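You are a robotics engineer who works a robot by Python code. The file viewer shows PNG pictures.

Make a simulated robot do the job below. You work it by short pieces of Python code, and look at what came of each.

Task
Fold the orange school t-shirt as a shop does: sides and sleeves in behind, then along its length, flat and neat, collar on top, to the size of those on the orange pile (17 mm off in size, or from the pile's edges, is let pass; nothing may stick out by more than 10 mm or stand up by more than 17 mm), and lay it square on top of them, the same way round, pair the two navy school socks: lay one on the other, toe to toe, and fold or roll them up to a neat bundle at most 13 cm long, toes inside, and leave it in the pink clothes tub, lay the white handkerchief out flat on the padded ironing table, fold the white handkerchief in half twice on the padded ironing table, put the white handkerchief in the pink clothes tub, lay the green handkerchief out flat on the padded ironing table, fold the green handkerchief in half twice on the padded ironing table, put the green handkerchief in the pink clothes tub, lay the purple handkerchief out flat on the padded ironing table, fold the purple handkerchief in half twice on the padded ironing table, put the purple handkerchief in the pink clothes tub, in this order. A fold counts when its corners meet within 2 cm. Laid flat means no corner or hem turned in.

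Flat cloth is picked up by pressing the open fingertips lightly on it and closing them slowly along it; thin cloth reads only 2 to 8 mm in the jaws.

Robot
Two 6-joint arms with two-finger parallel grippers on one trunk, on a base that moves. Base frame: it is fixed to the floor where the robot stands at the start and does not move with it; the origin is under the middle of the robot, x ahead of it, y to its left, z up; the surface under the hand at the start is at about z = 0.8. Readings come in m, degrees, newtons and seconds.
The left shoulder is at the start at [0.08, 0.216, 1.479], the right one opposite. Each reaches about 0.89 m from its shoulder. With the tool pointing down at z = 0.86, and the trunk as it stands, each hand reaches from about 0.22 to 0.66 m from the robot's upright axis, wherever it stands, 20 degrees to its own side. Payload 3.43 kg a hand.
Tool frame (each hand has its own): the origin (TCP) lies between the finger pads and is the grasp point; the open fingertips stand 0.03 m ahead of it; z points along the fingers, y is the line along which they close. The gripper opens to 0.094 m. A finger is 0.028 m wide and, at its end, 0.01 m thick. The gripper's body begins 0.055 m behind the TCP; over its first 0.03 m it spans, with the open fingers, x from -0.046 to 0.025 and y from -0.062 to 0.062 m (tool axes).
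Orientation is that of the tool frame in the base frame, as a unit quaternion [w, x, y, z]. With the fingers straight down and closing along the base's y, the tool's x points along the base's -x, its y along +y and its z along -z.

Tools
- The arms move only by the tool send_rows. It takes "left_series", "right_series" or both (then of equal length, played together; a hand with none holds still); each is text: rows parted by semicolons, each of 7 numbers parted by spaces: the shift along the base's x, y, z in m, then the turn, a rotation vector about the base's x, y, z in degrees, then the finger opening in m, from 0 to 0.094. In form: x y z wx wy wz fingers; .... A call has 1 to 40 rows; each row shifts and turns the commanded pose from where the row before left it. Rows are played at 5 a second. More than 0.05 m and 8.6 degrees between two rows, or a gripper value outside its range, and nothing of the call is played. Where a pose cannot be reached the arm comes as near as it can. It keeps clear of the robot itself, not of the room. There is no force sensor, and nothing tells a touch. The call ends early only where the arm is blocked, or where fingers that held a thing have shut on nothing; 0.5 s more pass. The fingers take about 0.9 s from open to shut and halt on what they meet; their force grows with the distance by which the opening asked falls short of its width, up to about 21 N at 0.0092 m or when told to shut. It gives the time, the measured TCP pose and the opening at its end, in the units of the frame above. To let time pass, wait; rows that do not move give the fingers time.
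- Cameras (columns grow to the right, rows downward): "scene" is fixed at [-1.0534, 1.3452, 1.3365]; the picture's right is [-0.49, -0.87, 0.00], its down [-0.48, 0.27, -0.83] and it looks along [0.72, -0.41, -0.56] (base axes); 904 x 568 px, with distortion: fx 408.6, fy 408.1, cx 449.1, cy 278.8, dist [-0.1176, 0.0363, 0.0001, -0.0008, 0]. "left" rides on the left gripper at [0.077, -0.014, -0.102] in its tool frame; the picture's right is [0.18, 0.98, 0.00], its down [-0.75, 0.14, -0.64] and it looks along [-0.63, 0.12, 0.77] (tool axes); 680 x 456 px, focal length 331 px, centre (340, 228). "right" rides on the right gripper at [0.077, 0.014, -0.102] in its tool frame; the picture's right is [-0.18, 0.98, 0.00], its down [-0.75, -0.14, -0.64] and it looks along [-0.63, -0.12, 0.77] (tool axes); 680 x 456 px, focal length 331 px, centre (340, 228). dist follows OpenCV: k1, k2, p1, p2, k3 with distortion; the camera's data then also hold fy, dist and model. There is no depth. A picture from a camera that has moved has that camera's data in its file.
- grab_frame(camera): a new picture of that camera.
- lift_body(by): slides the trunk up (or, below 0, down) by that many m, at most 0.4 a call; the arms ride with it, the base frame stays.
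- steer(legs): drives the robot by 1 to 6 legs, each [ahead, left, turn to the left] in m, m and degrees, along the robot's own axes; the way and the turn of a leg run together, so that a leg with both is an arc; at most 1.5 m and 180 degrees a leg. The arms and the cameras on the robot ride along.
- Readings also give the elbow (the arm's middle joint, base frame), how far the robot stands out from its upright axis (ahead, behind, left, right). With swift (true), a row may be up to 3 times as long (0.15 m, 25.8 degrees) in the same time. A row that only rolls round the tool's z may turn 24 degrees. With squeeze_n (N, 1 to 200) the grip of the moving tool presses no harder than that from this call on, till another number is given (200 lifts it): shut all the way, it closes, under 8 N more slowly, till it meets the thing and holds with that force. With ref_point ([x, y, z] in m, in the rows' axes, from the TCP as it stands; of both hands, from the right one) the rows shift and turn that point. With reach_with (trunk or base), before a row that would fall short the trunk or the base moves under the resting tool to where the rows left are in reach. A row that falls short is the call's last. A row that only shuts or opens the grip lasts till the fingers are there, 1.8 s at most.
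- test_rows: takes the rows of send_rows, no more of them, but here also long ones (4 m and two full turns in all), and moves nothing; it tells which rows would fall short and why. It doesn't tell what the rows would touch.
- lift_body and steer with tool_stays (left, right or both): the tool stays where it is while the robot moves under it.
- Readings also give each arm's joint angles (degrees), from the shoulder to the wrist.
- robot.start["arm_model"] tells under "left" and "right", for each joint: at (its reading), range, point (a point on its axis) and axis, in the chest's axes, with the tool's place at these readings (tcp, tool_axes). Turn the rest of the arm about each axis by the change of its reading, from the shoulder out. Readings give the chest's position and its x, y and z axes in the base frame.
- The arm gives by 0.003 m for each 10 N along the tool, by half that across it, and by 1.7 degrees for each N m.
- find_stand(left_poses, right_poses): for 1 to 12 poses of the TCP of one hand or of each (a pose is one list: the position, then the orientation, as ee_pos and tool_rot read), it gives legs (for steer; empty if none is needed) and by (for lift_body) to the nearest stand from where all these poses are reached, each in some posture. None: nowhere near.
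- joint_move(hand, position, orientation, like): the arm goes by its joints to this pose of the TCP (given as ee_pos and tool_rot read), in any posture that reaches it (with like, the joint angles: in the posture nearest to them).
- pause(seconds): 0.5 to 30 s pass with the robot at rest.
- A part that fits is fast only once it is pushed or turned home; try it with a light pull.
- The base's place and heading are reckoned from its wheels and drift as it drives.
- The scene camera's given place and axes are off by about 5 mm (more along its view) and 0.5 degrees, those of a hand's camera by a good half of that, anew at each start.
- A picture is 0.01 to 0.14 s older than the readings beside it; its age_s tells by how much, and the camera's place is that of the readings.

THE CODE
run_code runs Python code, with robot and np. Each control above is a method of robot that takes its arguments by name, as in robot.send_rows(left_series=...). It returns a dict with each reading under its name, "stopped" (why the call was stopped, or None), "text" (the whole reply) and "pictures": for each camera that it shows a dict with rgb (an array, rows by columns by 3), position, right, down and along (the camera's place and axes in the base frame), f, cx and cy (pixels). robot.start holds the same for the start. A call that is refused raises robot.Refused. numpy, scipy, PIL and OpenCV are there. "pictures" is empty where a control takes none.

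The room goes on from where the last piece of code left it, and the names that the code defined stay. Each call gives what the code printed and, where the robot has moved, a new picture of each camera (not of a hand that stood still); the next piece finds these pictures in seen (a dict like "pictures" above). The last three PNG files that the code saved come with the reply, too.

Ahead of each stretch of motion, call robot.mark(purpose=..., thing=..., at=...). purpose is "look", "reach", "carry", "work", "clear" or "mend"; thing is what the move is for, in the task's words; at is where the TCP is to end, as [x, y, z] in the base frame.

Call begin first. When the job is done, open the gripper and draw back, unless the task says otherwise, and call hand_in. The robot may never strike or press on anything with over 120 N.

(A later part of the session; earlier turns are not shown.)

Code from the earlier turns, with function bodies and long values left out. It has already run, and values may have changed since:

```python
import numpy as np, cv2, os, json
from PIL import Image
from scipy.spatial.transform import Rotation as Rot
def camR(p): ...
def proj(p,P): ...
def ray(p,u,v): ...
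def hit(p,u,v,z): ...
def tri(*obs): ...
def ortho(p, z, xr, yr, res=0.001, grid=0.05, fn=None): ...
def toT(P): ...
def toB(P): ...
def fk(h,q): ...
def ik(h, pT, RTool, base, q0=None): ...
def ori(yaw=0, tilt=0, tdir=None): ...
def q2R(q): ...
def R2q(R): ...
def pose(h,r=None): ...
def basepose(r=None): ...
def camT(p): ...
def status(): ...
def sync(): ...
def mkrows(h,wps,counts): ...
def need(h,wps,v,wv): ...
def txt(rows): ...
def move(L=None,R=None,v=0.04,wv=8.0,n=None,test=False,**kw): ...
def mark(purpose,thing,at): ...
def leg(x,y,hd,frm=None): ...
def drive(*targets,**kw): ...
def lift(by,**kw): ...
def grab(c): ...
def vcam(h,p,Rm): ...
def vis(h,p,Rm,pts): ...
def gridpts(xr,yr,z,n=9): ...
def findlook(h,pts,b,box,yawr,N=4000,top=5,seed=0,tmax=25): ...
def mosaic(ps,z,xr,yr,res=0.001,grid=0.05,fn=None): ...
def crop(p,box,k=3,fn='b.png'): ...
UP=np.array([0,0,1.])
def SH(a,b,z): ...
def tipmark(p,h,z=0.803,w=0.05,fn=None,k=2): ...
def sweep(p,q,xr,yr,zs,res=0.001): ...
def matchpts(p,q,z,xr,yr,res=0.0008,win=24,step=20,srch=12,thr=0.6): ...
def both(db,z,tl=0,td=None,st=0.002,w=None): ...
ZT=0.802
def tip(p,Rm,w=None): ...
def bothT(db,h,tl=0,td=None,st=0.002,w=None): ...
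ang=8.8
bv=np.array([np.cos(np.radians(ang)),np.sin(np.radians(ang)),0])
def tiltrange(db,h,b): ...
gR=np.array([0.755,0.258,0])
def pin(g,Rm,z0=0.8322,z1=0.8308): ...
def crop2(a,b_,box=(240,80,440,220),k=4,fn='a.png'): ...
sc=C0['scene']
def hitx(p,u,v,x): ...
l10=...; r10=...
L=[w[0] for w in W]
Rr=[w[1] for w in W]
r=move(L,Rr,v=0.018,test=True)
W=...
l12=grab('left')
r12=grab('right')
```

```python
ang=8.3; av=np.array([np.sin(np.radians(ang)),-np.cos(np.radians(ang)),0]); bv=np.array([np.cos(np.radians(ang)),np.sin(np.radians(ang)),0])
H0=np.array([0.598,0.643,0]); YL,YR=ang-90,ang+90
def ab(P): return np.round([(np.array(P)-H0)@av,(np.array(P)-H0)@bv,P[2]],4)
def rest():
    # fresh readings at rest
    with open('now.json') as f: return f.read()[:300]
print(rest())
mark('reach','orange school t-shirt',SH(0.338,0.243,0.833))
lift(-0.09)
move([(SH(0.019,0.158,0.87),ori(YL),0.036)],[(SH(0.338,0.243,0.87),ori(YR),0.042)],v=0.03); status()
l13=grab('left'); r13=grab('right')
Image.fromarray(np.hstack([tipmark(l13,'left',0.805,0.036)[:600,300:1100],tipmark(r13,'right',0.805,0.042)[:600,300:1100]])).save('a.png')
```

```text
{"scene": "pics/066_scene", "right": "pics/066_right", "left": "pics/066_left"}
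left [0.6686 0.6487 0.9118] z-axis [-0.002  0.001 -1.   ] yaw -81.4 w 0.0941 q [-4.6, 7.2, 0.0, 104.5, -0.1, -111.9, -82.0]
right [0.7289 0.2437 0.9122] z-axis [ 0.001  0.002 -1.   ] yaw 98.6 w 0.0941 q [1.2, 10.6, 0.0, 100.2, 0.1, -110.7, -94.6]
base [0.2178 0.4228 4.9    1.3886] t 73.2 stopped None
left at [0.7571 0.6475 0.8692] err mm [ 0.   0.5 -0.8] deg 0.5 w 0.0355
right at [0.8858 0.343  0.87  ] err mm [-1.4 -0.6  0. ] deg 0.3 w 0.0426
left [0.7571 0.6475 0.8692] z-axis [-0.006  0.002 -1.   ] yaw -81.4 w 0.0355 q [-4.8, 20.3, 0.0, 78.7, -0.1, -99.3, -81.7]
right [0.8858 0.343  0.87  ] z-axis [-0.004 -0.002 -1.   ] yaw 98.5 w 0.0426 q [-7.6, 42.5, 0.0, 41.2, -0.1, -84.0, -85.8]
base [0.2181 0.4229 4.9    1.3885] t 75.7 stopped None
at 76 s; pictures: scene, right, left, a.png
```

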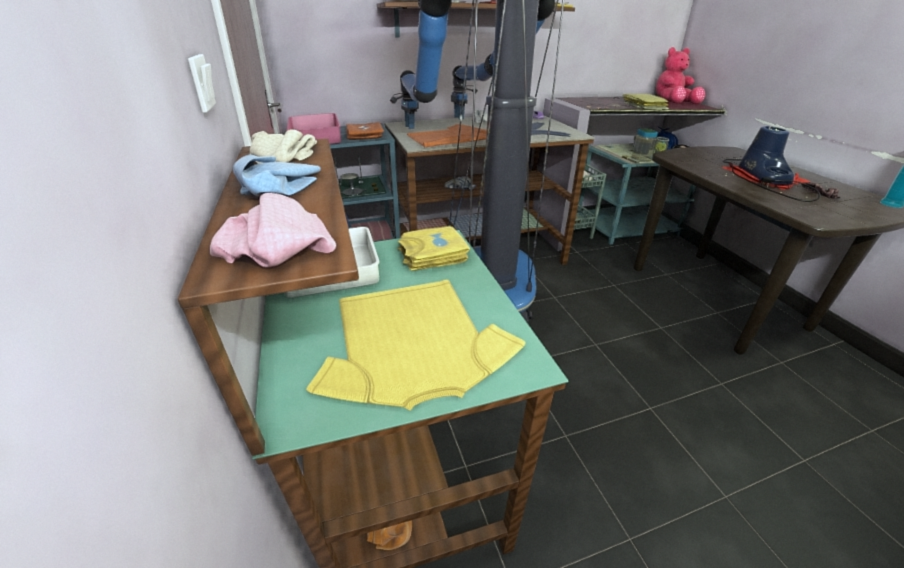

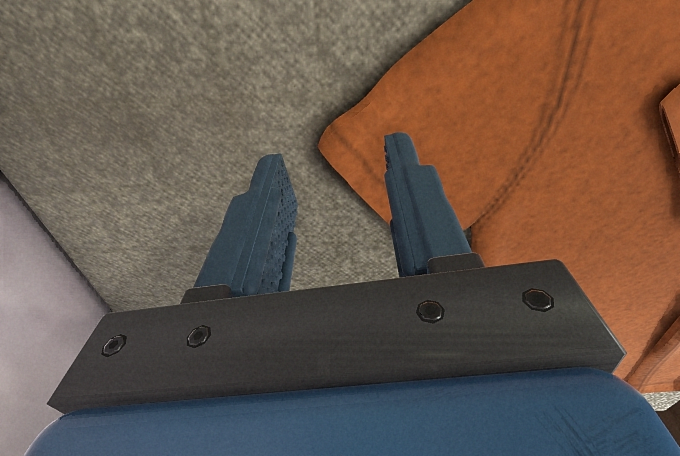

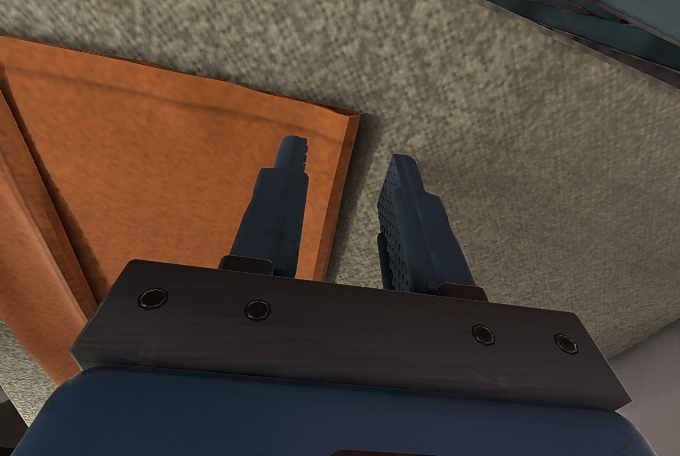

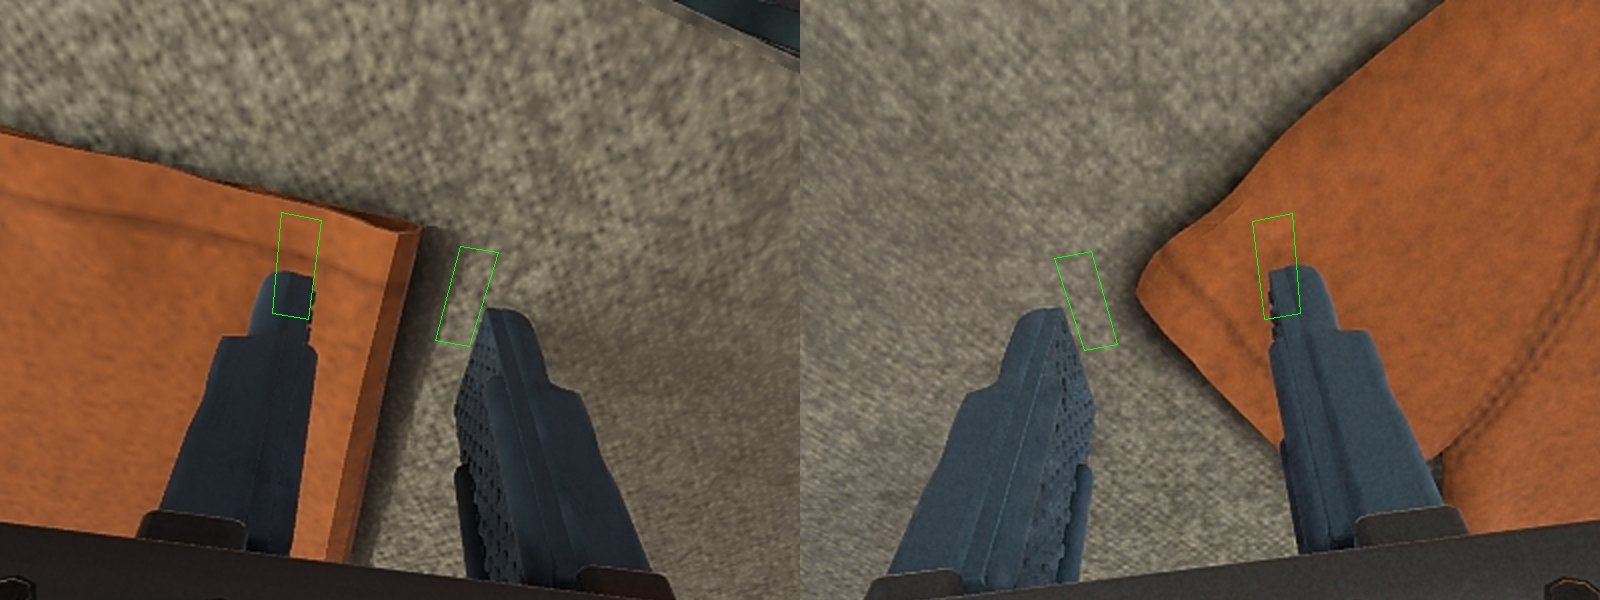

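```python
print(ab(hit(l13,361,114,0.806)),ab(hit(r13,318,147,0.806)))
def pinE(g,Rm,shift,z0=0.831): return [(g+0.84*UP,Rm,None),(g+z0*UP,None,None),(g+shift+z0*UP,None,0.0),(None,None,0.0)]
sync()
gL=SH(0.019,0.158,0); gR=SH(0.339,0.242,0)
move(pinE(gL,ori(YL),-0.014*bv),pinE(gR,ori(YR),-0.016*bv),v=0.015,n=[1,2,6,1]); status()
l14=grab('left'); r14=grab('right'); crop2(l14,r14)
```

```text
[0.0015 0.1653 0.806 ] [0.3388 0.2536 0.806 ]
left at [0.7443 0.6453 0.8331] err mm [1.1 0.3 2.1] deg 0.5 w 0.0026
right at [0.8712 0.3406 0.8327] err mm [0.6 0.4 1.7] deg 0.2 w 0.0034
left [0.7443 0.6453 0.8331] z-axis [ 0.007 -0.    -1.   ] yaw -81.9 w 0.0026 q [-5.1, 17.7, 0.0, 76.0, -0.1, -93.4, -81.9]
right [0.8712 0.3406 0.8327] z-axis [ 0.001  0.002 -1.   ] yaw 98.2 w 0.0034 q [-7.6, 40.7, 0.0, 37.7, 0.1, -78.2, -85.5]
base [0.2179 0.4229 4.9    1.3886] t 78.1 stopped None
at 78 s; pictures: scene, right, left, a.png
```

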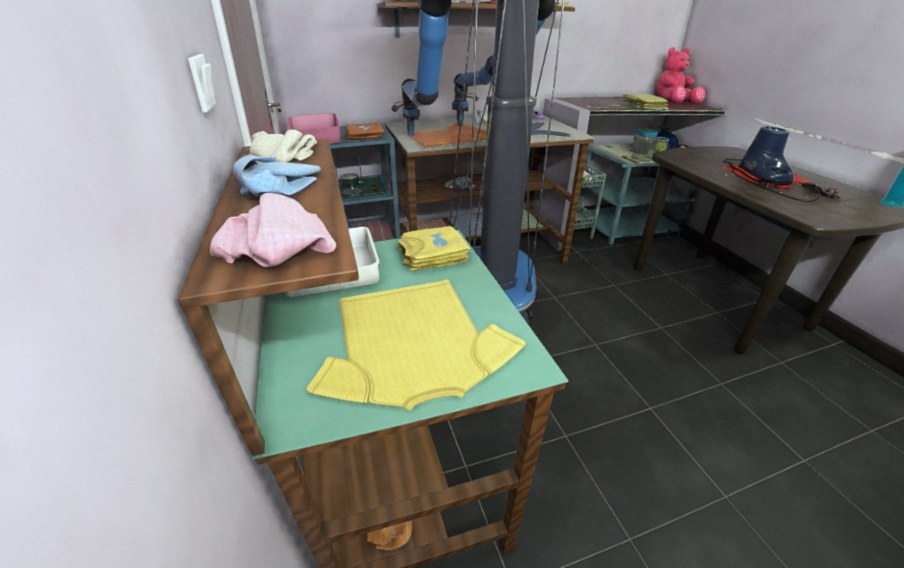

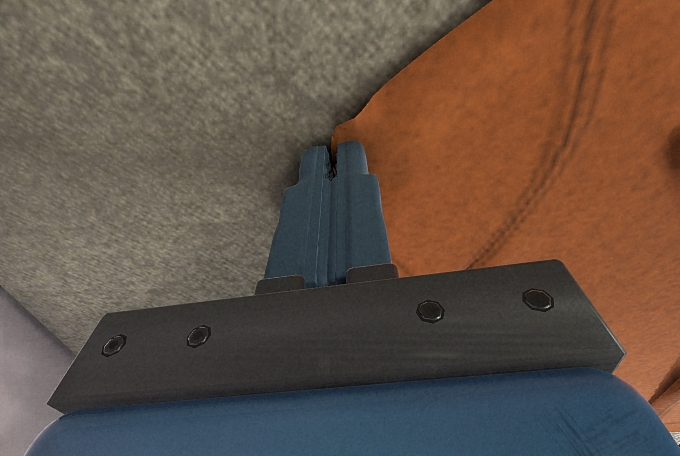

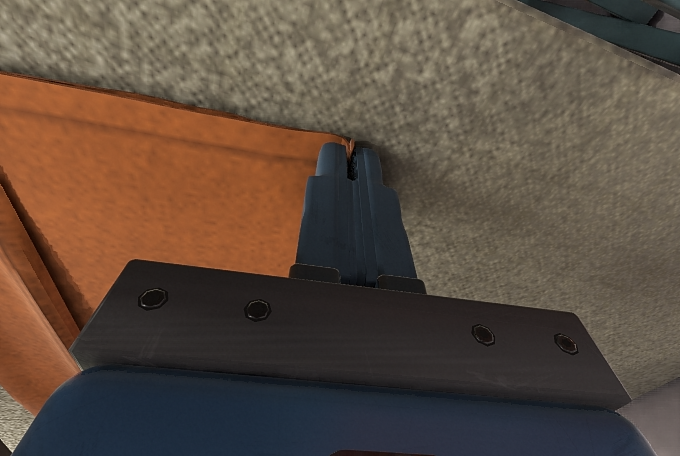

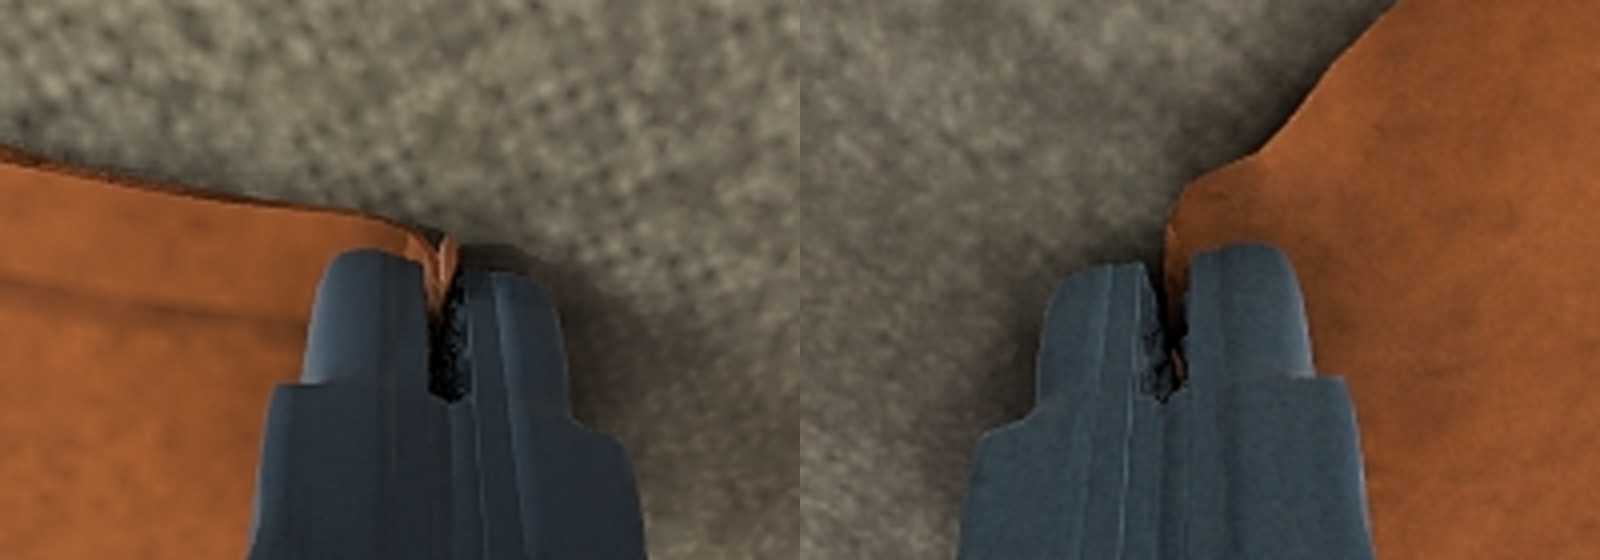

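```python
def arc(a,bg,be,hend,yaw,k=0.8,tl=40,N=8):
    out=[]
    for i in range(1,N+1):
        f=i/N; ph=np.pi*f; c=(bg+be)/2; rho=(bg-be)/2
        out.append(tip(SH(a,c+rho*np.cos(ph),ZT+0.002+hend*f+k*abs(rho)*np.sin(ph)),ori(yaw,tl*np.clip((f-0.2)/0.7,0,1),ang)))
    return out
L=arc(0.018,0.144,0.052,0.018,YL); Rr=arc(0.340,0.225,-0.026,0.028,YR)
r=move(L,Rr,v=0.02,test=True)
if 'every row' in r['text']:
    mark('work','orange school t-shirt',Rr[-1][0])
    move(L,Rr,v=0.02); status()
    l15=grab('left'); r15=grab('right'); crop2(l15,r15,(180,0,520,300),2.4)
```

```text
23 rows: every row is in reach
left at [0.6326 0.6298 0.8461] err mm [-0.4 -0.1  1.1] deg 0.2 w 0.0026
right at [0.603  0.3007 0.8559] err mm [0.7 0.7 0.9] deg 0.4 w 0.0034
left [0.6326 0.6298 0.8461] z-axis [ 0.636  0.092 -0.766] yaw -82.0 w 0.0026 q [-13.7, -20.4, 0.0, 111.1, -13.7, -52.8, -68.6]
right [0.603  0.3007 0.8559] z-axis [ 0.634  0.095 -0.768] yaw 97.8 w 0.0034 q [-17.9, -29.6, 0.0, 118.7, -12.0, -50.7, -70.6]
base [0.2177 0.4228 4.9    1.3885] t 83.7 stopped None
at 84 s; pictures: scene, right, left, a.png
```

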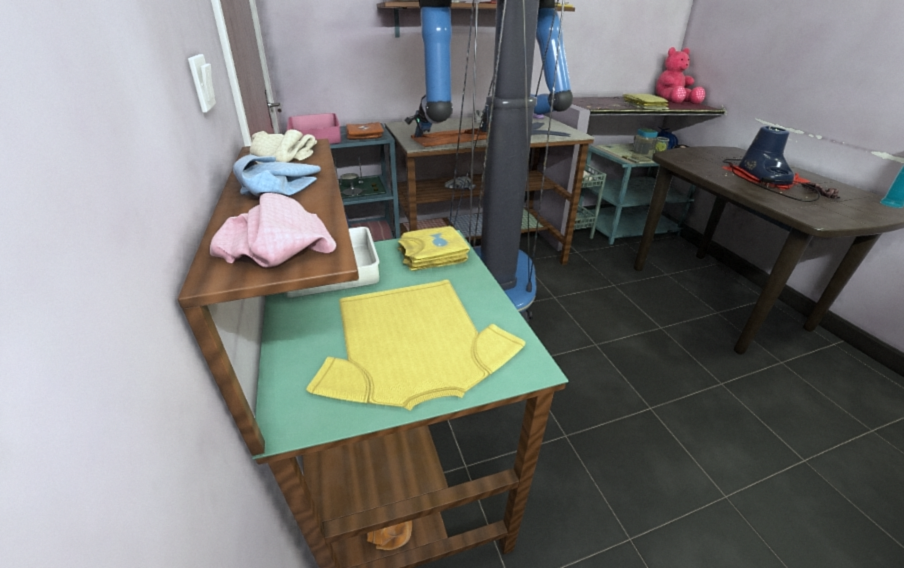

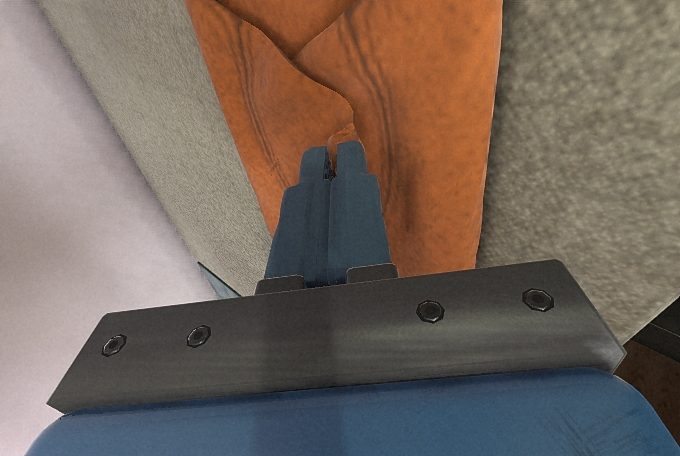

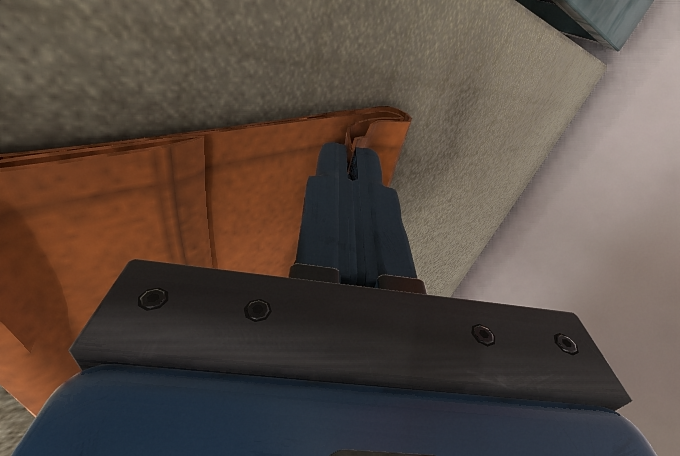

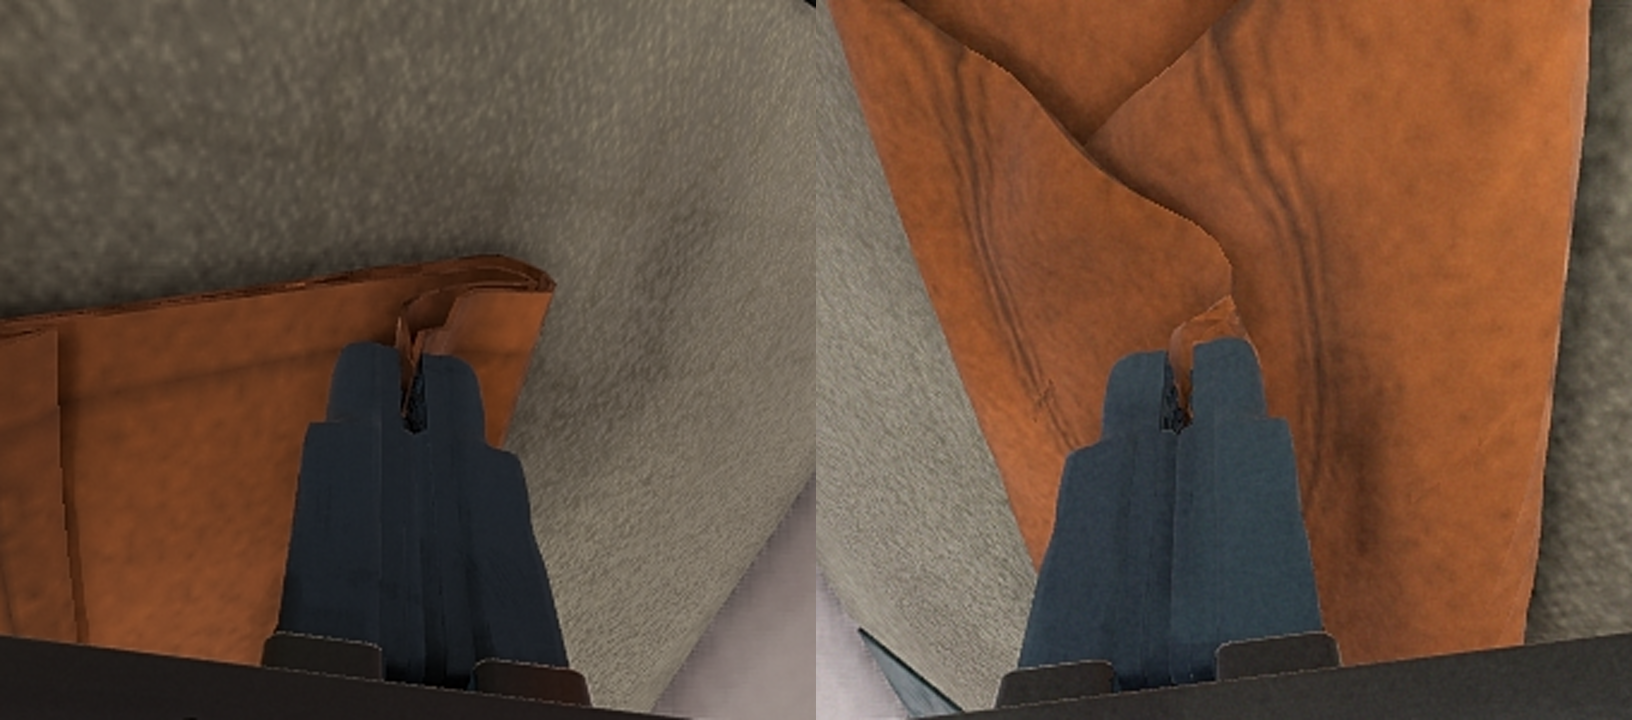

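```python
for z in(0.808,0.812,0.816,0.82):
    print(z,'L far',ab(hit(l15,411,120,z)),ab(hit(l15,393,190,z)),'R far',ab(hit(r15,186,0,z)),ab(hit(r15,230,130,z)),ab(hit(r15,270,235,z)),'near',ab(hit(r15,502,10,z)),ab(hit(r15,476,265,z)))
print(ab(l15['position']),ab(r15['position']))
```

```text
0.808 L far [0.0061 0.1137 0.808 ] [0.0555 0.1194 0.808 ] R far [0.4126 0.0916 0.808 ] [0.3333 0.1041 0.808 ] [0.2253 0.1129 0.808 ] near [ 0.3952 -0.0809  0.808 ] [ 0.2869 -0.0808  0.808 ]
0.812 L far [0.0036 0.1077 0.812 ] [0.0512 0.1133 0.812 ] R far [0.4128 0.0843 0.812 ] [0.3362 0.0963 0.812 ] [0.232  0.1048 0.812 ] near [ 0.3959 -0.0822  0.812 ] [ 0.2914 -0.0822  0.812 ]
0.816 L far [0.0012 0.1018 0.816 ] [0.0469 0.1071 0.816 ] R far [0.4129 0.0769 0.816 ] [0.3391 0.0886 0.816 ] [0.2386 0.0967 0.816 ] near [ 0.3967 -0.0836  0.816 ] [ 0.2959 -0.0835  0.816 ]
0.82 L far [-0.0012  0.0959  0.82  ] [0.0426 0.101  0.82  ] R far [0.4131 0.0696 0.82  ] [0.342  0.0808 0.82  ] [0.2452 0.0887 0.82  ] near [ 0.3974 -0.085   0.82  ] [ 0.3004 -0.0849  0.82  ]
[-0.0586 -0.0435  0.914 ] [ 0.417  -0.1204  0.9235]
at 84 s; pictures: none, as the robot has not moved
```

```python
def rel(a,b_,h,yaw,w=0.018): 
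    return [tip(SH(a,b_,ZT+h),ori(yaw,40,ang)),tip(SH(a,b_,ZT+h),ori(yaw,40,ang),w),tip(SH(a,b_-0.022,ZT+h+0.02),ori(yaw,38,ang),w+0.006)]
L=rel(0.018,0.047,0.02,YL)+[tip(SH(0.005,0.0,ZT+0.17),ori(YL),0.094)]
Rr=rel(0.340,-0.021,0.03,YR)+[tip(SH(0.42,0.0,ZT+0.09),ori(YR),0.094)]
L[-1]=tip(SH(0.01,0.0,ZT+0.11),ori(YL),0.094);Rr[-1]=tip(SH(0.425,0.0,ZT+0.11),ori(YR),0.094)
mark('clear','orange school t-shirt',Rr[-1][0])
move(L,Rr,v=[0.005,0.01,0.012,0.03]); status()
l16=grab('left'); r16=grab('right')
mosaic([l16,r16],0.812,(0.48,0.82),(0.15,0.72),0.0004,0.02,'a.png');
```

```text
left at [0.5995 0.6322 0.9374] err mm [ 0.1 -0.9 -4.6] deg 3.1 w 0.0936
right at [0.6552 0.2285 0.9378] err mm [-4.1  6.1 -4.2] deg 3.0 w 0.0941
left [0.5995 0.6322 0.9374] z-axis [ 0.053  0.007 -0.999] yaw -82.1 w 0.0936 q [-7.7, -3.8, 0.0, 122.0, -0.6, -115.2, -79.8]
right [0.6552 0.2285 0.9378] z-axis [ 0.051  0.011 -0.999] yaw 98.4 w 0.0941 q [3.1, -1.0, 0.0, 119.2, 0.6, -115.2, -96.2]
base [0.2181 0.4227 4.9    1.3885] t 86.8 stopped None
at 87 s; pictures: scene, right, left, a.png
```

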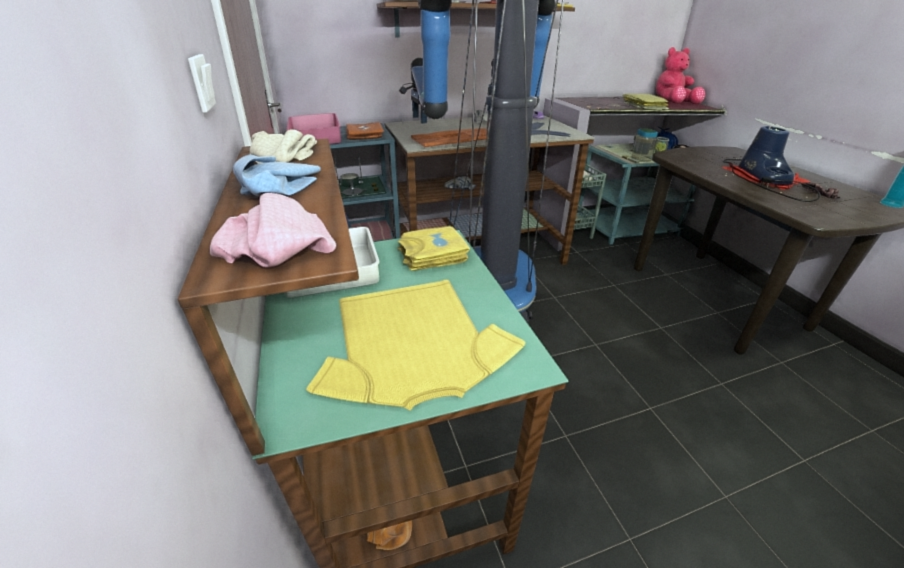

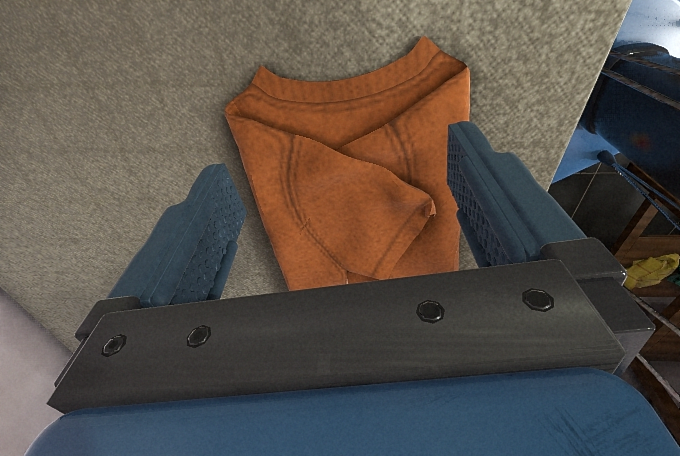

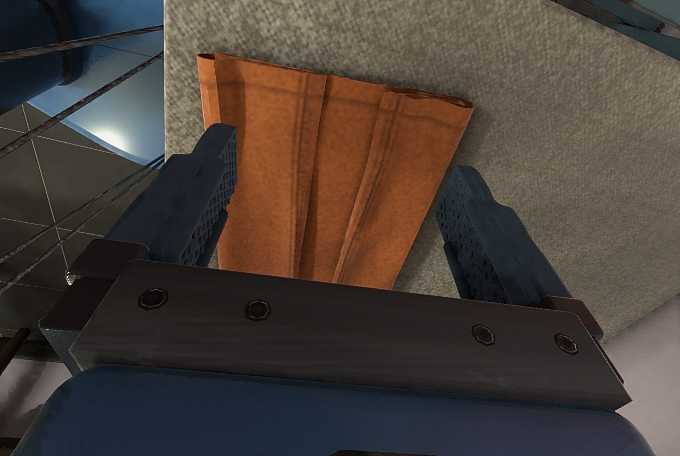

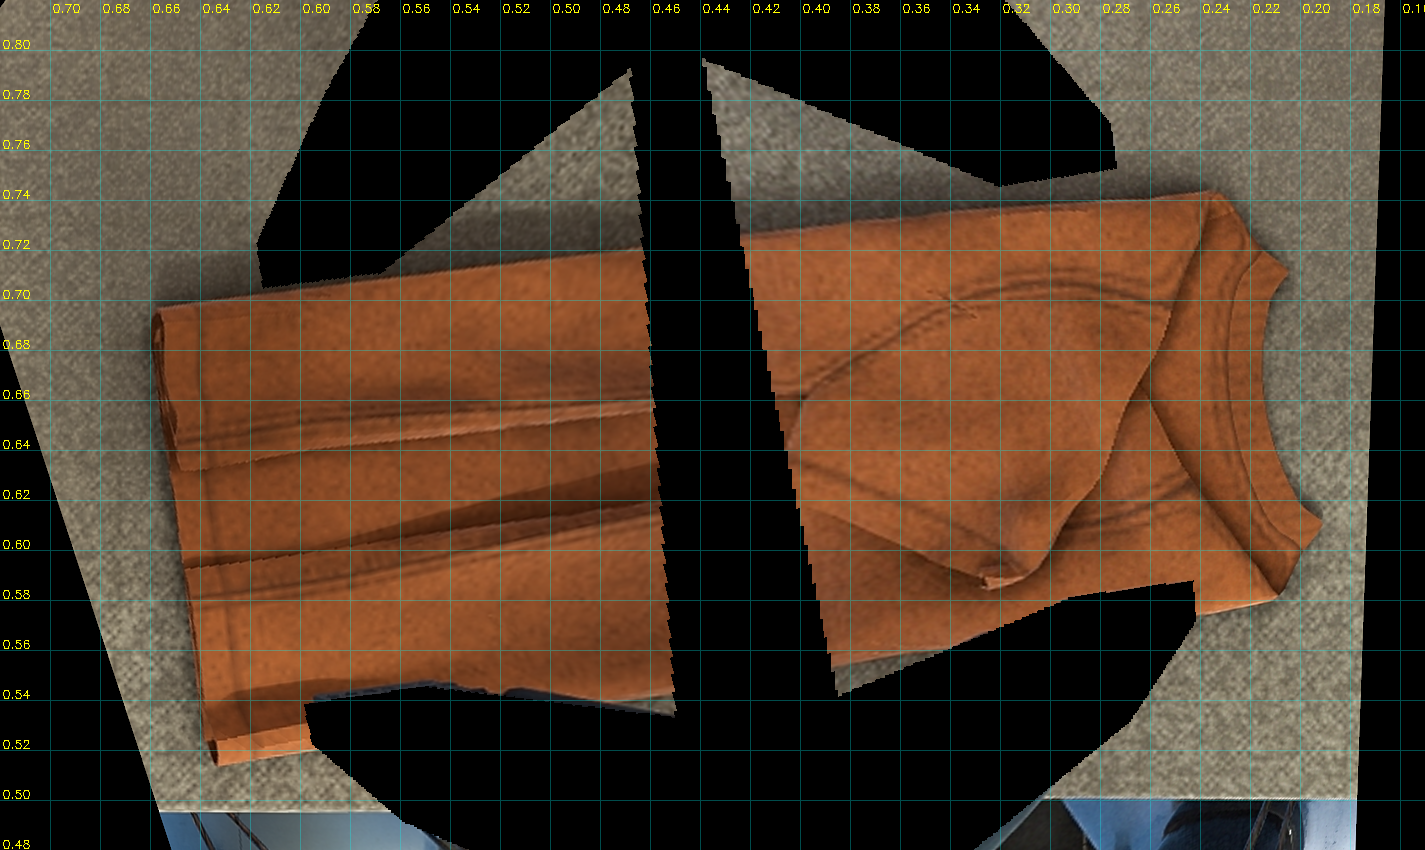

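```python
sync()
def segd(a,b,c,d):
    t=np.linspace(0,1,12)[:,None]; A=a+(b-a)*t; B=c+(d-c)*t
    return np.linalg.norm(A[:,None]-B[None],axis=-1).min()
def caps(h,q,base):
    p,Rm,pts=fk(h,q); Rb=Rot.from_euler('z',base[2],degrees=True).as_matrix(); o=np.array([base[0],base[1],base[3]])
    f=lambda x:Rb@x+o
    T=lambda x:f(p+Rm@np.array(x))
    return [(f(pts[1]),f(pts[3]),0.052),(f(pts[3]),f(pts[5]),0.043),(f(pts[5]),T([0,0,-0.10]),0.045),(T([-0.01,-0.04,-0.075]),T([-0.01,0.04,-0.075]),0.037),(T([0.03,0,-0.11]),T([0.08,0,-0.11]),0.025),(T([0,0,-0.05]),T([0,0,0.02]),0.018)]
def clearance(qL,qR,base):
    return min(segd(a,b_,c,d)-r1_-r2_ for a,b_,r1_ in caps('left',qL,base) for c,d,r2_ in caps('right',qR,base))
def ik2(h,p,Rm,base):
    sh=np.array([base[0],base[1]])+Rot.from_euler('z',base[2],degrees=True).apply([0.08,0.216*(1 if h=='left' else -1),0])[:2]
    w=np.array(p)-0.205*Rm[:,2]; az=(np.degrees(np.arctan2(w[1]-sh[1],w[0]-sh[0]))-base[2]+180)%360-180
    yaw=np.degrees(np.arctan2(-Rm[0,1],Rm[1,1]))-base[2]; j7=(yaw-az+180)%360-180; sg=1 if h=='left' else -1
    return ik(h,p,Rm,base,[sg*az,20,0,80,0,-90,sg*j7])
def chk(L,Rr,base,pr=False):
    out=[]
    for l,r_ in zip(L,Rr):
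        qL,eL=ik2('left',l[0],l[1],base); qR,eR=ik2('right',r_[0],r_[1],base); c=clearance(qL,qR,base)
        out.append((round(eL),round(eR),round(c*1000)))
        if pr: print(qL.round(),qR.round(),out[-1])
    return out
def rot(ax,deg): return Rot.from_rotvec(np.array(ax,float)*np.radians(deg)).as_matrix()
def hemori(side,tl,lean):
    # side -1: near hand (camera toward me); +1: far hand. tl: tips trail toward the hem end; lean: wrist outward
    Rm=ori(ang if side<0 else ang+180,lean)
    return rot(bv,tl)@Rm
print(hemori(-1,40,0)[:,2],hemori(1,0,20)[:,2],av)
def hempath(lean0,lean1,N=6):
    L=[];Rr=[]
    for i in range(N+1):
        f=i/N; ph=np.pi*f; a=0.222-0.2*np.cos(ph); h=0.03*f+0.15*np.sin(ph); tl=35*f
        L.append(tip(SH(a,-0.064,ZT+h),hemori(-1,tl,lean0[0]+(lean1[0]-lean0[0])*f))); Rr.append(tip(SH(a,0.08,ZT+h),hemori(1,tl,lean0[1]+(lean1[1]-lean0[1])*f)))
    return L,Rr
L,Rr=hempath((0,0),(20,5))
for base in[(0.17,0.2,45,1.42),(0.17,0.1,45,1.42),(0.17,0.0,45,1.42),(0.17,-0.1,45,1.42),(0.17,-0.2,45,1.42)]:
    print(base,chk(L,Rr,base))
```

```text
[-0.0928  0.6361 -0.766 ] [-0.3384 -0.0494 -0.9397] [ 0.1444 -0.9895  0.    ]
(0.17, 0.2, 45, 1.42) [(0, 25, 31), (0, 0, 34), (0, 0, 32), (0, 0, 15), (0, 0, -23), (0, 38, -66), (9, 3, -72)]
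(0.17, 0.1, 45, 1.42) [(0, 82, 12), (0, 29, 41), (0, 0, 43), (0, 0, 35), (0, 0, 12), (0, 0, -30), (0, 9, -33)]
(0.17, 0.0, 45, 1.42) [(29, 146, 23), (0, 90, 17), (0, 22, 52), (0, 0, 50), (0, 0, 36), (0, 0, 10), (0, 0, 12)]
(0.17, -0.1, 45, 1.42) [(74, 216, 49), (19, 158, 27), (0, 83, 23), (0, 12, 65), (0, 0, 55), (0, 0, 44), (0, 0, 55)]
(0.17, -0.2, 45, 1.42) [(126, 290, 79), (69, 232, 61), (5, 153, 27), (0, 73, 32), (0, 15, 70), (0, 0, 75), (0, 6, 91)]
at 87 s; pictures: none, as the robot has not moved
```

```python
print([hit(sc,u,v,0)[:2] for u,v in[(742,351),(638,268),(565,263),(700,257),(811,330),(592,238)]], [hit(sc,u,v,0.74)[:2] for u,v in[(655,158),(720,195),(800,232)]])
def hp(a,h,tl,ll,lr):
    return tip(SH(a,-0.064,ZT+h),hemori(-1,tl,ll)),tip(SH(a,0.08,ZT+h),hemori(1,tl,lr))
res=[]
for psi in(30,45,60):
  for Y0 in(0.2,0.25,0.3):
    for cz in(1.39,1.44):
        X1={30:0.18,45:0.16,60:0.15}[psi]; D=0.24
        b0=(X1-D*av[0],Y0,psi,cz); b1=(X1,Y0+D*av[1],psi,cz)
        A=[hp(0.015,0,0,0,0),hp(0.05,0.11,0,8,0),hp(0.11,0.165,5,15,0)]; B=[hp(0.35,0.165,5,15,0),hp(0.40,0.10,20,20,0),hp(0.42,0.03,35,22,0)]
        print(psi,Y0,cz,chk([x[0] for x in A],[x[1] for x in A],b0),chk([x[0] for x in B],[x[1] for x in B],b1))
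```

```text
[array([-0.4334, -0.6799]), array([ 0.3616, -0.6693]), array([ 0.55  , -0.2487]), array([ 0.3515, -1.1848]), array([-0.4388, -1.1938]), array([ 0.7927, -0.6115])] [array([ 0.2834, -0.4939]), array([-0.1982, -0.4194]), array([-0.5425, -0.4325])]
30 0.2 1.39 [(0, 63, 14), (0, 13, 50), (0, 0, 51)] [(0, 0, 51), (0, 0, 44), (0, 0, 36)]
30 0.2 1.44 [(0, 84, 5), (0, 26, 48), (0, 0, 54)] [(0, 0, 54), (0, 0, 46), (0, 0, 54)]
30 0.25 1.39 [(0, 36, 24), (0, 0, 40), (0, 0, 41)] [(0, 0, 41), (0, 0, 32), (0, 0, 17)]
30 0.25 1.44 [(0, 56, 17), (0, 1, 50), (0, 0, 43)] [(0, 0, 43), (0, 0, 32), (0, 0, 34)]
30 0.3 1.39 [(0, 11, 25), (0, 0, 32), (0, 0, 30)] [(0, 0, 30), (0, 0, 17), (0, 0, -4)]
30 0.3 1.44 [(0, 30, 24), (0, 0, 34), (0, 0, 33)] [(0, 0, 33), (0, 0, 14), (0, 0, 14)]
45 0.2 1.39 [(0, 32, 26), (0, 0, 41), (0, 0, 43)] [(0, 0, 43), (0, 0, 34), (0, 0, 18)]
45 0.2 1.44 [(0, 52, 21), (0, 0, 46), (0, 0, 45)] [(0, 0, 45), (0, 0, 34), (0, 0, 33)]
45 0.25 1.39 [(0, 6, 27), (0, 0, 34), (0, 0, 30)] [(0, 0, 30), (0, 0, 20), (0, 0, -3)]
45 0.25 1.44 [(0, 26, 26), (0, 0, 36), (0, 0, 35)] [(0, 0, 35), (0, 0, 17), (0, 0, 14)]
45 0.3 1.39 [(0, 0, 16), (0, 0, 25), (0, 5, 13)] [(0, 5, 13), (0, 0, 2), (0, 0, -27)]
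45 0.3 1.44 [(0, 2, 28), (0, 0, 27), (0, 0, 23)] [(0, 0, 23), (0, 0, -3), (0, 3, -6)]
60 0.2 1.39 [(19, 0, 43), (0, 0, 34), (0, 0, 27)] [(0, 0, 27), (0, 0, 20), (0, 0, -5)]
60 0.2 1.44 [(39, 19, 60), (0, 0, 36), (0, 0, 35)] [(0, 0, 35), (0, 0, 16), (0, 0, 11)]
60 0.25 1.39 [(9, 0, 20), (0, 0, 25), (0, 8, 10)] [(0, 8, 10), (0, 0, 2), (0, 0, -30)]
60 0.25 1.44 [(28, 0, 45), (0, 0, 27), (0, 0, 22)] [(0, 0, 22), (0, 0, -4), (1, 4, -9)]
60 0.3 1.39 [(0, 0, 6), (0, 0, 15), (0, 17, -7)] [(0, 17, -7), (0, 0, -19), (0, 5, -56)]
60 0.3 1.44 [(20, 0, 26), (0, 0, 17), (0, 0, 8)] [(0, 0, 8), (0, 0, -25), (8, 17, -30)]
at 87 s; pictures: none, as the robot has not moved
```

```python
D=0.28; b0=(0.16-D*av[0],0.28,45,1.3885); b1=(0.16,0.28+D*av[1],45,1.3885)
A=[hp(0.006,0,-4,0,0),hp(0.04,0.09,0,6,0),hp(0.09,0.15,5,13,0)]; B=[hp(0.37,0.15,5,13,0),hp(0.40,0.09,22,18,0),hp(0.41,0.032,35,18,0)]
print(chk([x[0] for x in A],[x[1] for x in A],b0,1),chk([x[0] for x in B],[x[1] for x in B],b1,1))
mark('reach','orange school t-shirt',SH(0.006,0.08,0.835))
drive(b0[:3])
l,r_=hp(0.006,0.04,-4,0,0)
L=[(l[0]+np.array([-0.06,0,0.04]),l[1],0.05),(l[0],l[1],0.04)]; Rr=[(r_[0]+np.array([0.01,-0.05,0.04]),r_[1],0.05),(r_[0],r_[1],0.04)]
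print(chk(L,Rr,basepose(),1))
r=move(L,Rr,v=0.035,test=True)
```

```text
[-28.  31.   0.  54.   4. -86.  -9.] [  -9.   53.    0.   12.   -3.  -68. -133.] (0, 4, 27)
[ -33.   25.    0.   80.    0. -100.   -3.] [  -6.   35.    0.   64.   -0.  -99. -138.] (0, 0, 25)
[ -42.   23.    0.   94.   -6. -104.    2.] [   0.   29.    0.   85.    4. -111. -142.] (0, 0, 27)
[ -42.   23.    0.   94.   -6. -104.    2.] [   0.   29.    0.   85.    4. -111. -142.] (0, 0, 27)
[-53.  20.   0.  84. -25. -91.  10.] [  10.   18.    0.   88.   20.  -96. -149.] (0, 0, 16)
[-59.  23.   0.  64. -39. -83.  20.] [  17.   13.    0.   80.   33.  -81. -162.] (0, 0, -5)
[(0, 4, 27), (0, 0, 25), (0, 0, 27)] [(0, 0, 27), (0, 0, 16), (0, 0, -5)]
left [0.2813 0.6865 0.9369] z-axis [ 0.038  0.039 -0.999] yaw -42.8 w 0.0936 q [-7.7, -3.8, 0.0, 122.0, -0.6, -115.1, -79.8]
right [0.5803 0.4103 0.9376] z-axis [ 0.034  0.041 -0.999] yaw 137.7 w 0.0941 q [3.0, -1.0, 0.0, 119.1, 0.5, -115.1, -96.1]
base [ 0.1193  0.2828 44.2     1.3885] t 89.2 stopped None
[ -26.   20.    0.   87.    4. -107.   -9.] [  -6.   36.    0.   61.   -3.  -99. -138.] (0, 0, 94)
[-28.  29.   0.  65.   4. -95.  -8.] [ -10.   46.    0.   35.   -3.  -84. -134.] (0, 0, 19)
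[(0, 0, 94), (0, 0, 19)]
10 rows: every row is in reach
at 89 s; pictures: scene, right, left
```

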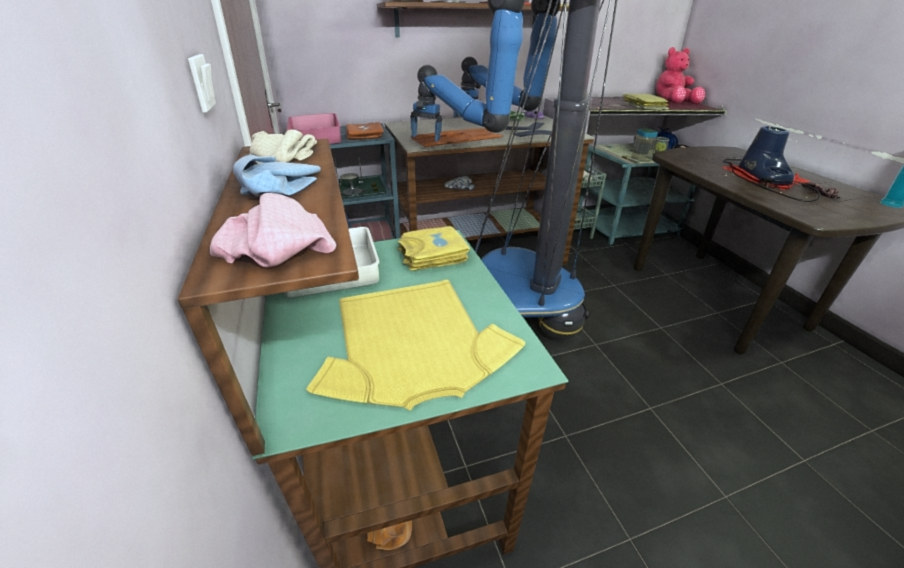

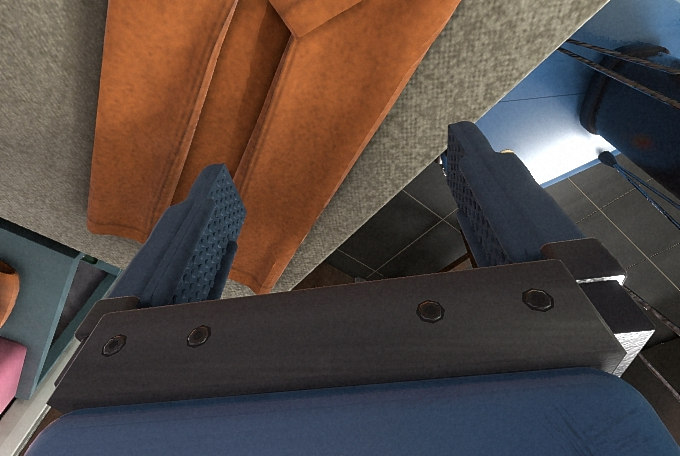

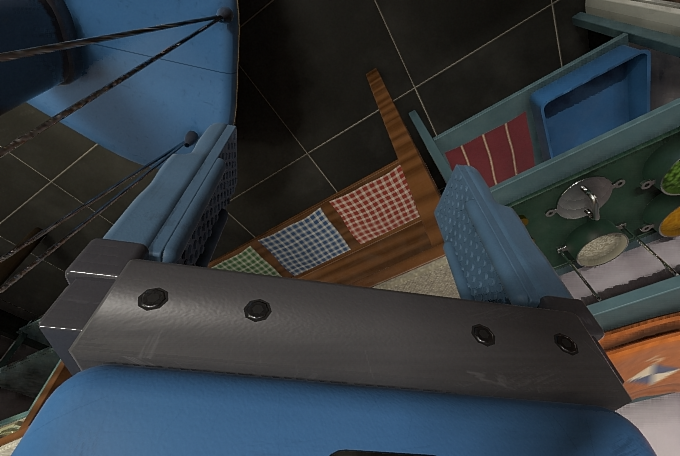

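```python
L[1]=(l[0]+np.array([-0.012,0,0.01]),l[1],0.04); Rr[1]=(r_[0]+np.array([0.0,-0.005,0.01]),r_[1],0.04)
move(L,Rr,v=0.035); status()
l17=grab('left'); r17=grab('right')
Image.fromarray(np.hstack([tipmark(l17,'left',0.808,0.04)[:600,300:1100],tipmark(r17,'right',0.808,0.04)[:600,300:1100]])).save('a.png')
```

```text
left at [0.5226 0.6293 0.8821] err mm [-0.7 -0.6  0.2] deg 0.1 w 0.0397
right at [0.6757 0.6446 0.8815] err mm [-2.  -1.  -0.4] deg 0.2 w 0.0400
left [0.5226 0.6293 0.8821] z-axis [ 0.011 -0.069 -0.998] yaw 8.4 w 0.0397 q [-27.4, 27.2, 0.0, 70.1, 4.0, -97.9, -8.0]
right [0.6757 0.6446 0.8815] z-axis [ 0.006 -0.068 -0.998] yaw -171.7 w 0.04 q [-9.4, 43.2, 0.0, 41.9, -2.6, -88.1, -134.4]
base [ 0.1187  0.2818 44.2     1.3885] t 92.2 stopped None
at 92 s; pictures: scene, right, left, a.png
```

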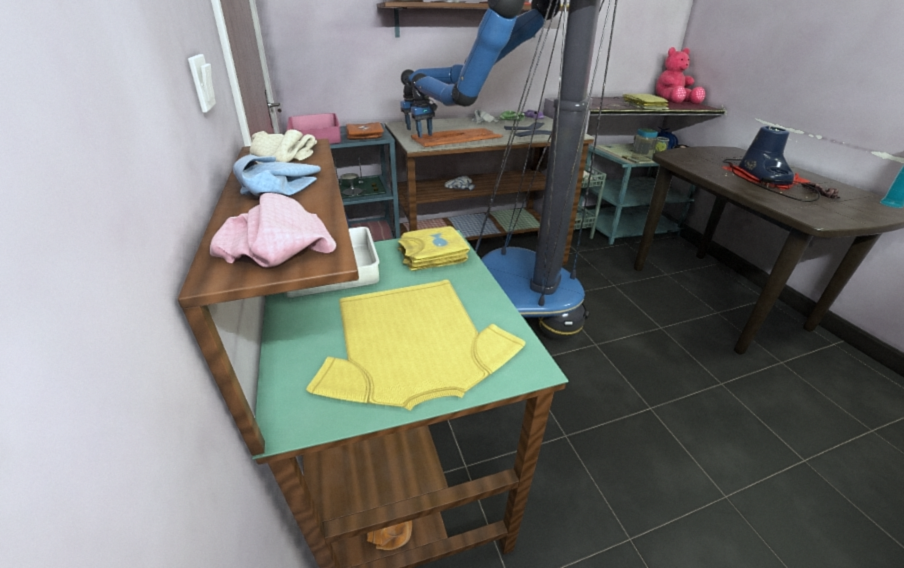

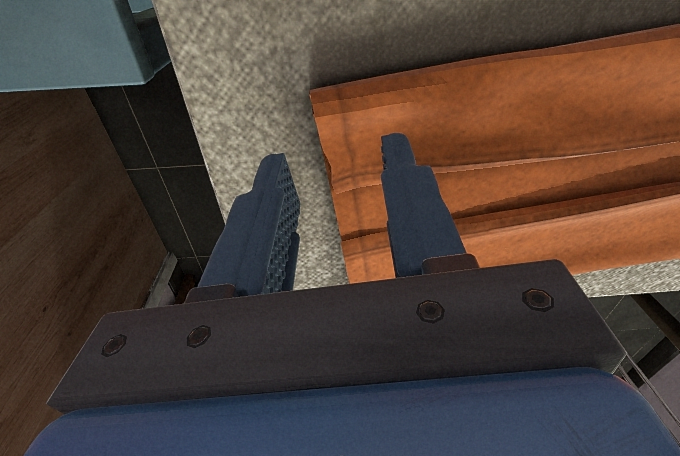

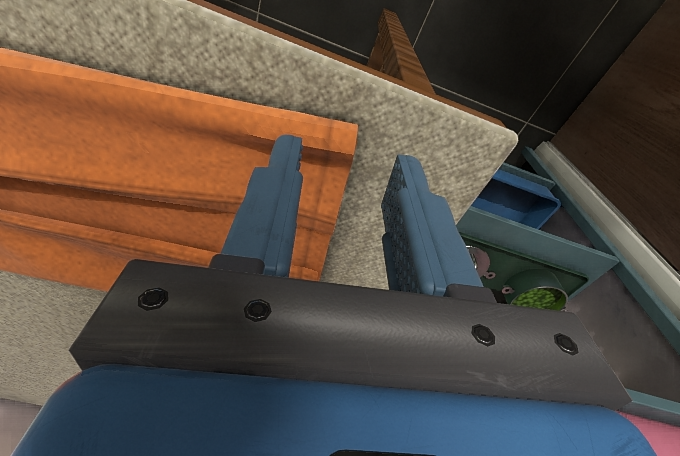

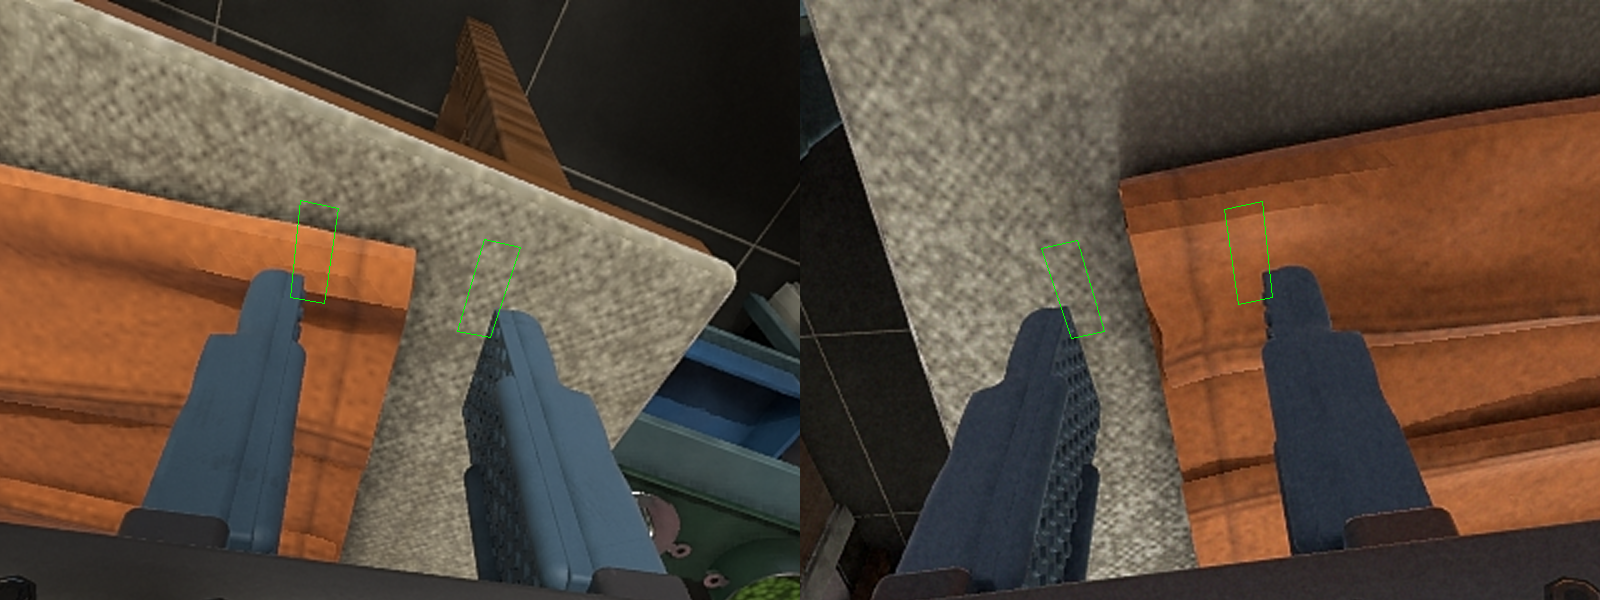

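```python
c1=hit(l17,357.5,124,0.809); c2=hit(r17,309.5,91,0.812); print(ab(c1),ab(c2),ab(hit(l17,322,270,0.81)),ab(hit(r17,342,240,0.81)))
sync()
bL,bR=ab(c1)[1]+0.022,ab(c2)[1]-0.022; aL,aR=ab(c1)[0]+0.008,ab(c2)[0]+0.008
def pinT(g,Rm,shift,h0): return [tip(g+(ZT+0.015)*UP,Rm),tip(g+(ZT+h0)*UP,Rm),tip(g+shift+(ZT+h0)*UP,Rm,0.0),(None,None,0.0)]
L=pinT(SH(aL,bL,0),hemori(-1,-3,0),0.016*av,0.0); Rr=pinT(SH(aR,bR,0),hemori(1,-3,0),0.016*av,0.0)
print(chk(L[:3],Rr[:3],basepose()))
r=move(L,Rr,v=0.015,n=[1,2,6,1],test=True)
if 'every row' in r['text']:
    move(L,Rr,v=0.015,n=[1,2,6,1]); status()
    l18=grab('left'); r18=grab('right'); crop2(l18,r18)
```

```text
[ 0.0004 -0.0848  0.809 ] [0.0045 0.1047 0.812 ] [0.0019 0.0317 0.81  ] [0.0021 0.0015 0.81  ]
[(0, 0, 24), (0, 2, 29), (0, 0, 23)]
12 rows: every row is in reach
left at [0.5398 0.6127 0.8343] err mm [0.7 1.4 2.3] deg 0.3 w 0.0045
right at [0.6834 0.6304 0.8343] err mm [-0.4  2.2  2.3] deg 0.6 w 0.0078
left [0.5398 0.6127 0.8343] z-axis [ 0.005 -0.05  -0.999] yaw 8.5 w 0.0045 q [-30.1, 30.6, 0.0, 55.8, 2.9, -86.9, -6.0]
right [0.6834 0.6304 0.8343] z-axis [ 0.017 -0.046 -0.999] yaw -171.6 w 0.0078 q [-7.7, 44.2, 0.0, 31.2, -2.3, -76.9, -135.7]
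base [ 0.1176  0.282  44.2     1.3886] t 94.8 stopped None
at 95 s; pictures: scene, right, left, a.png
```

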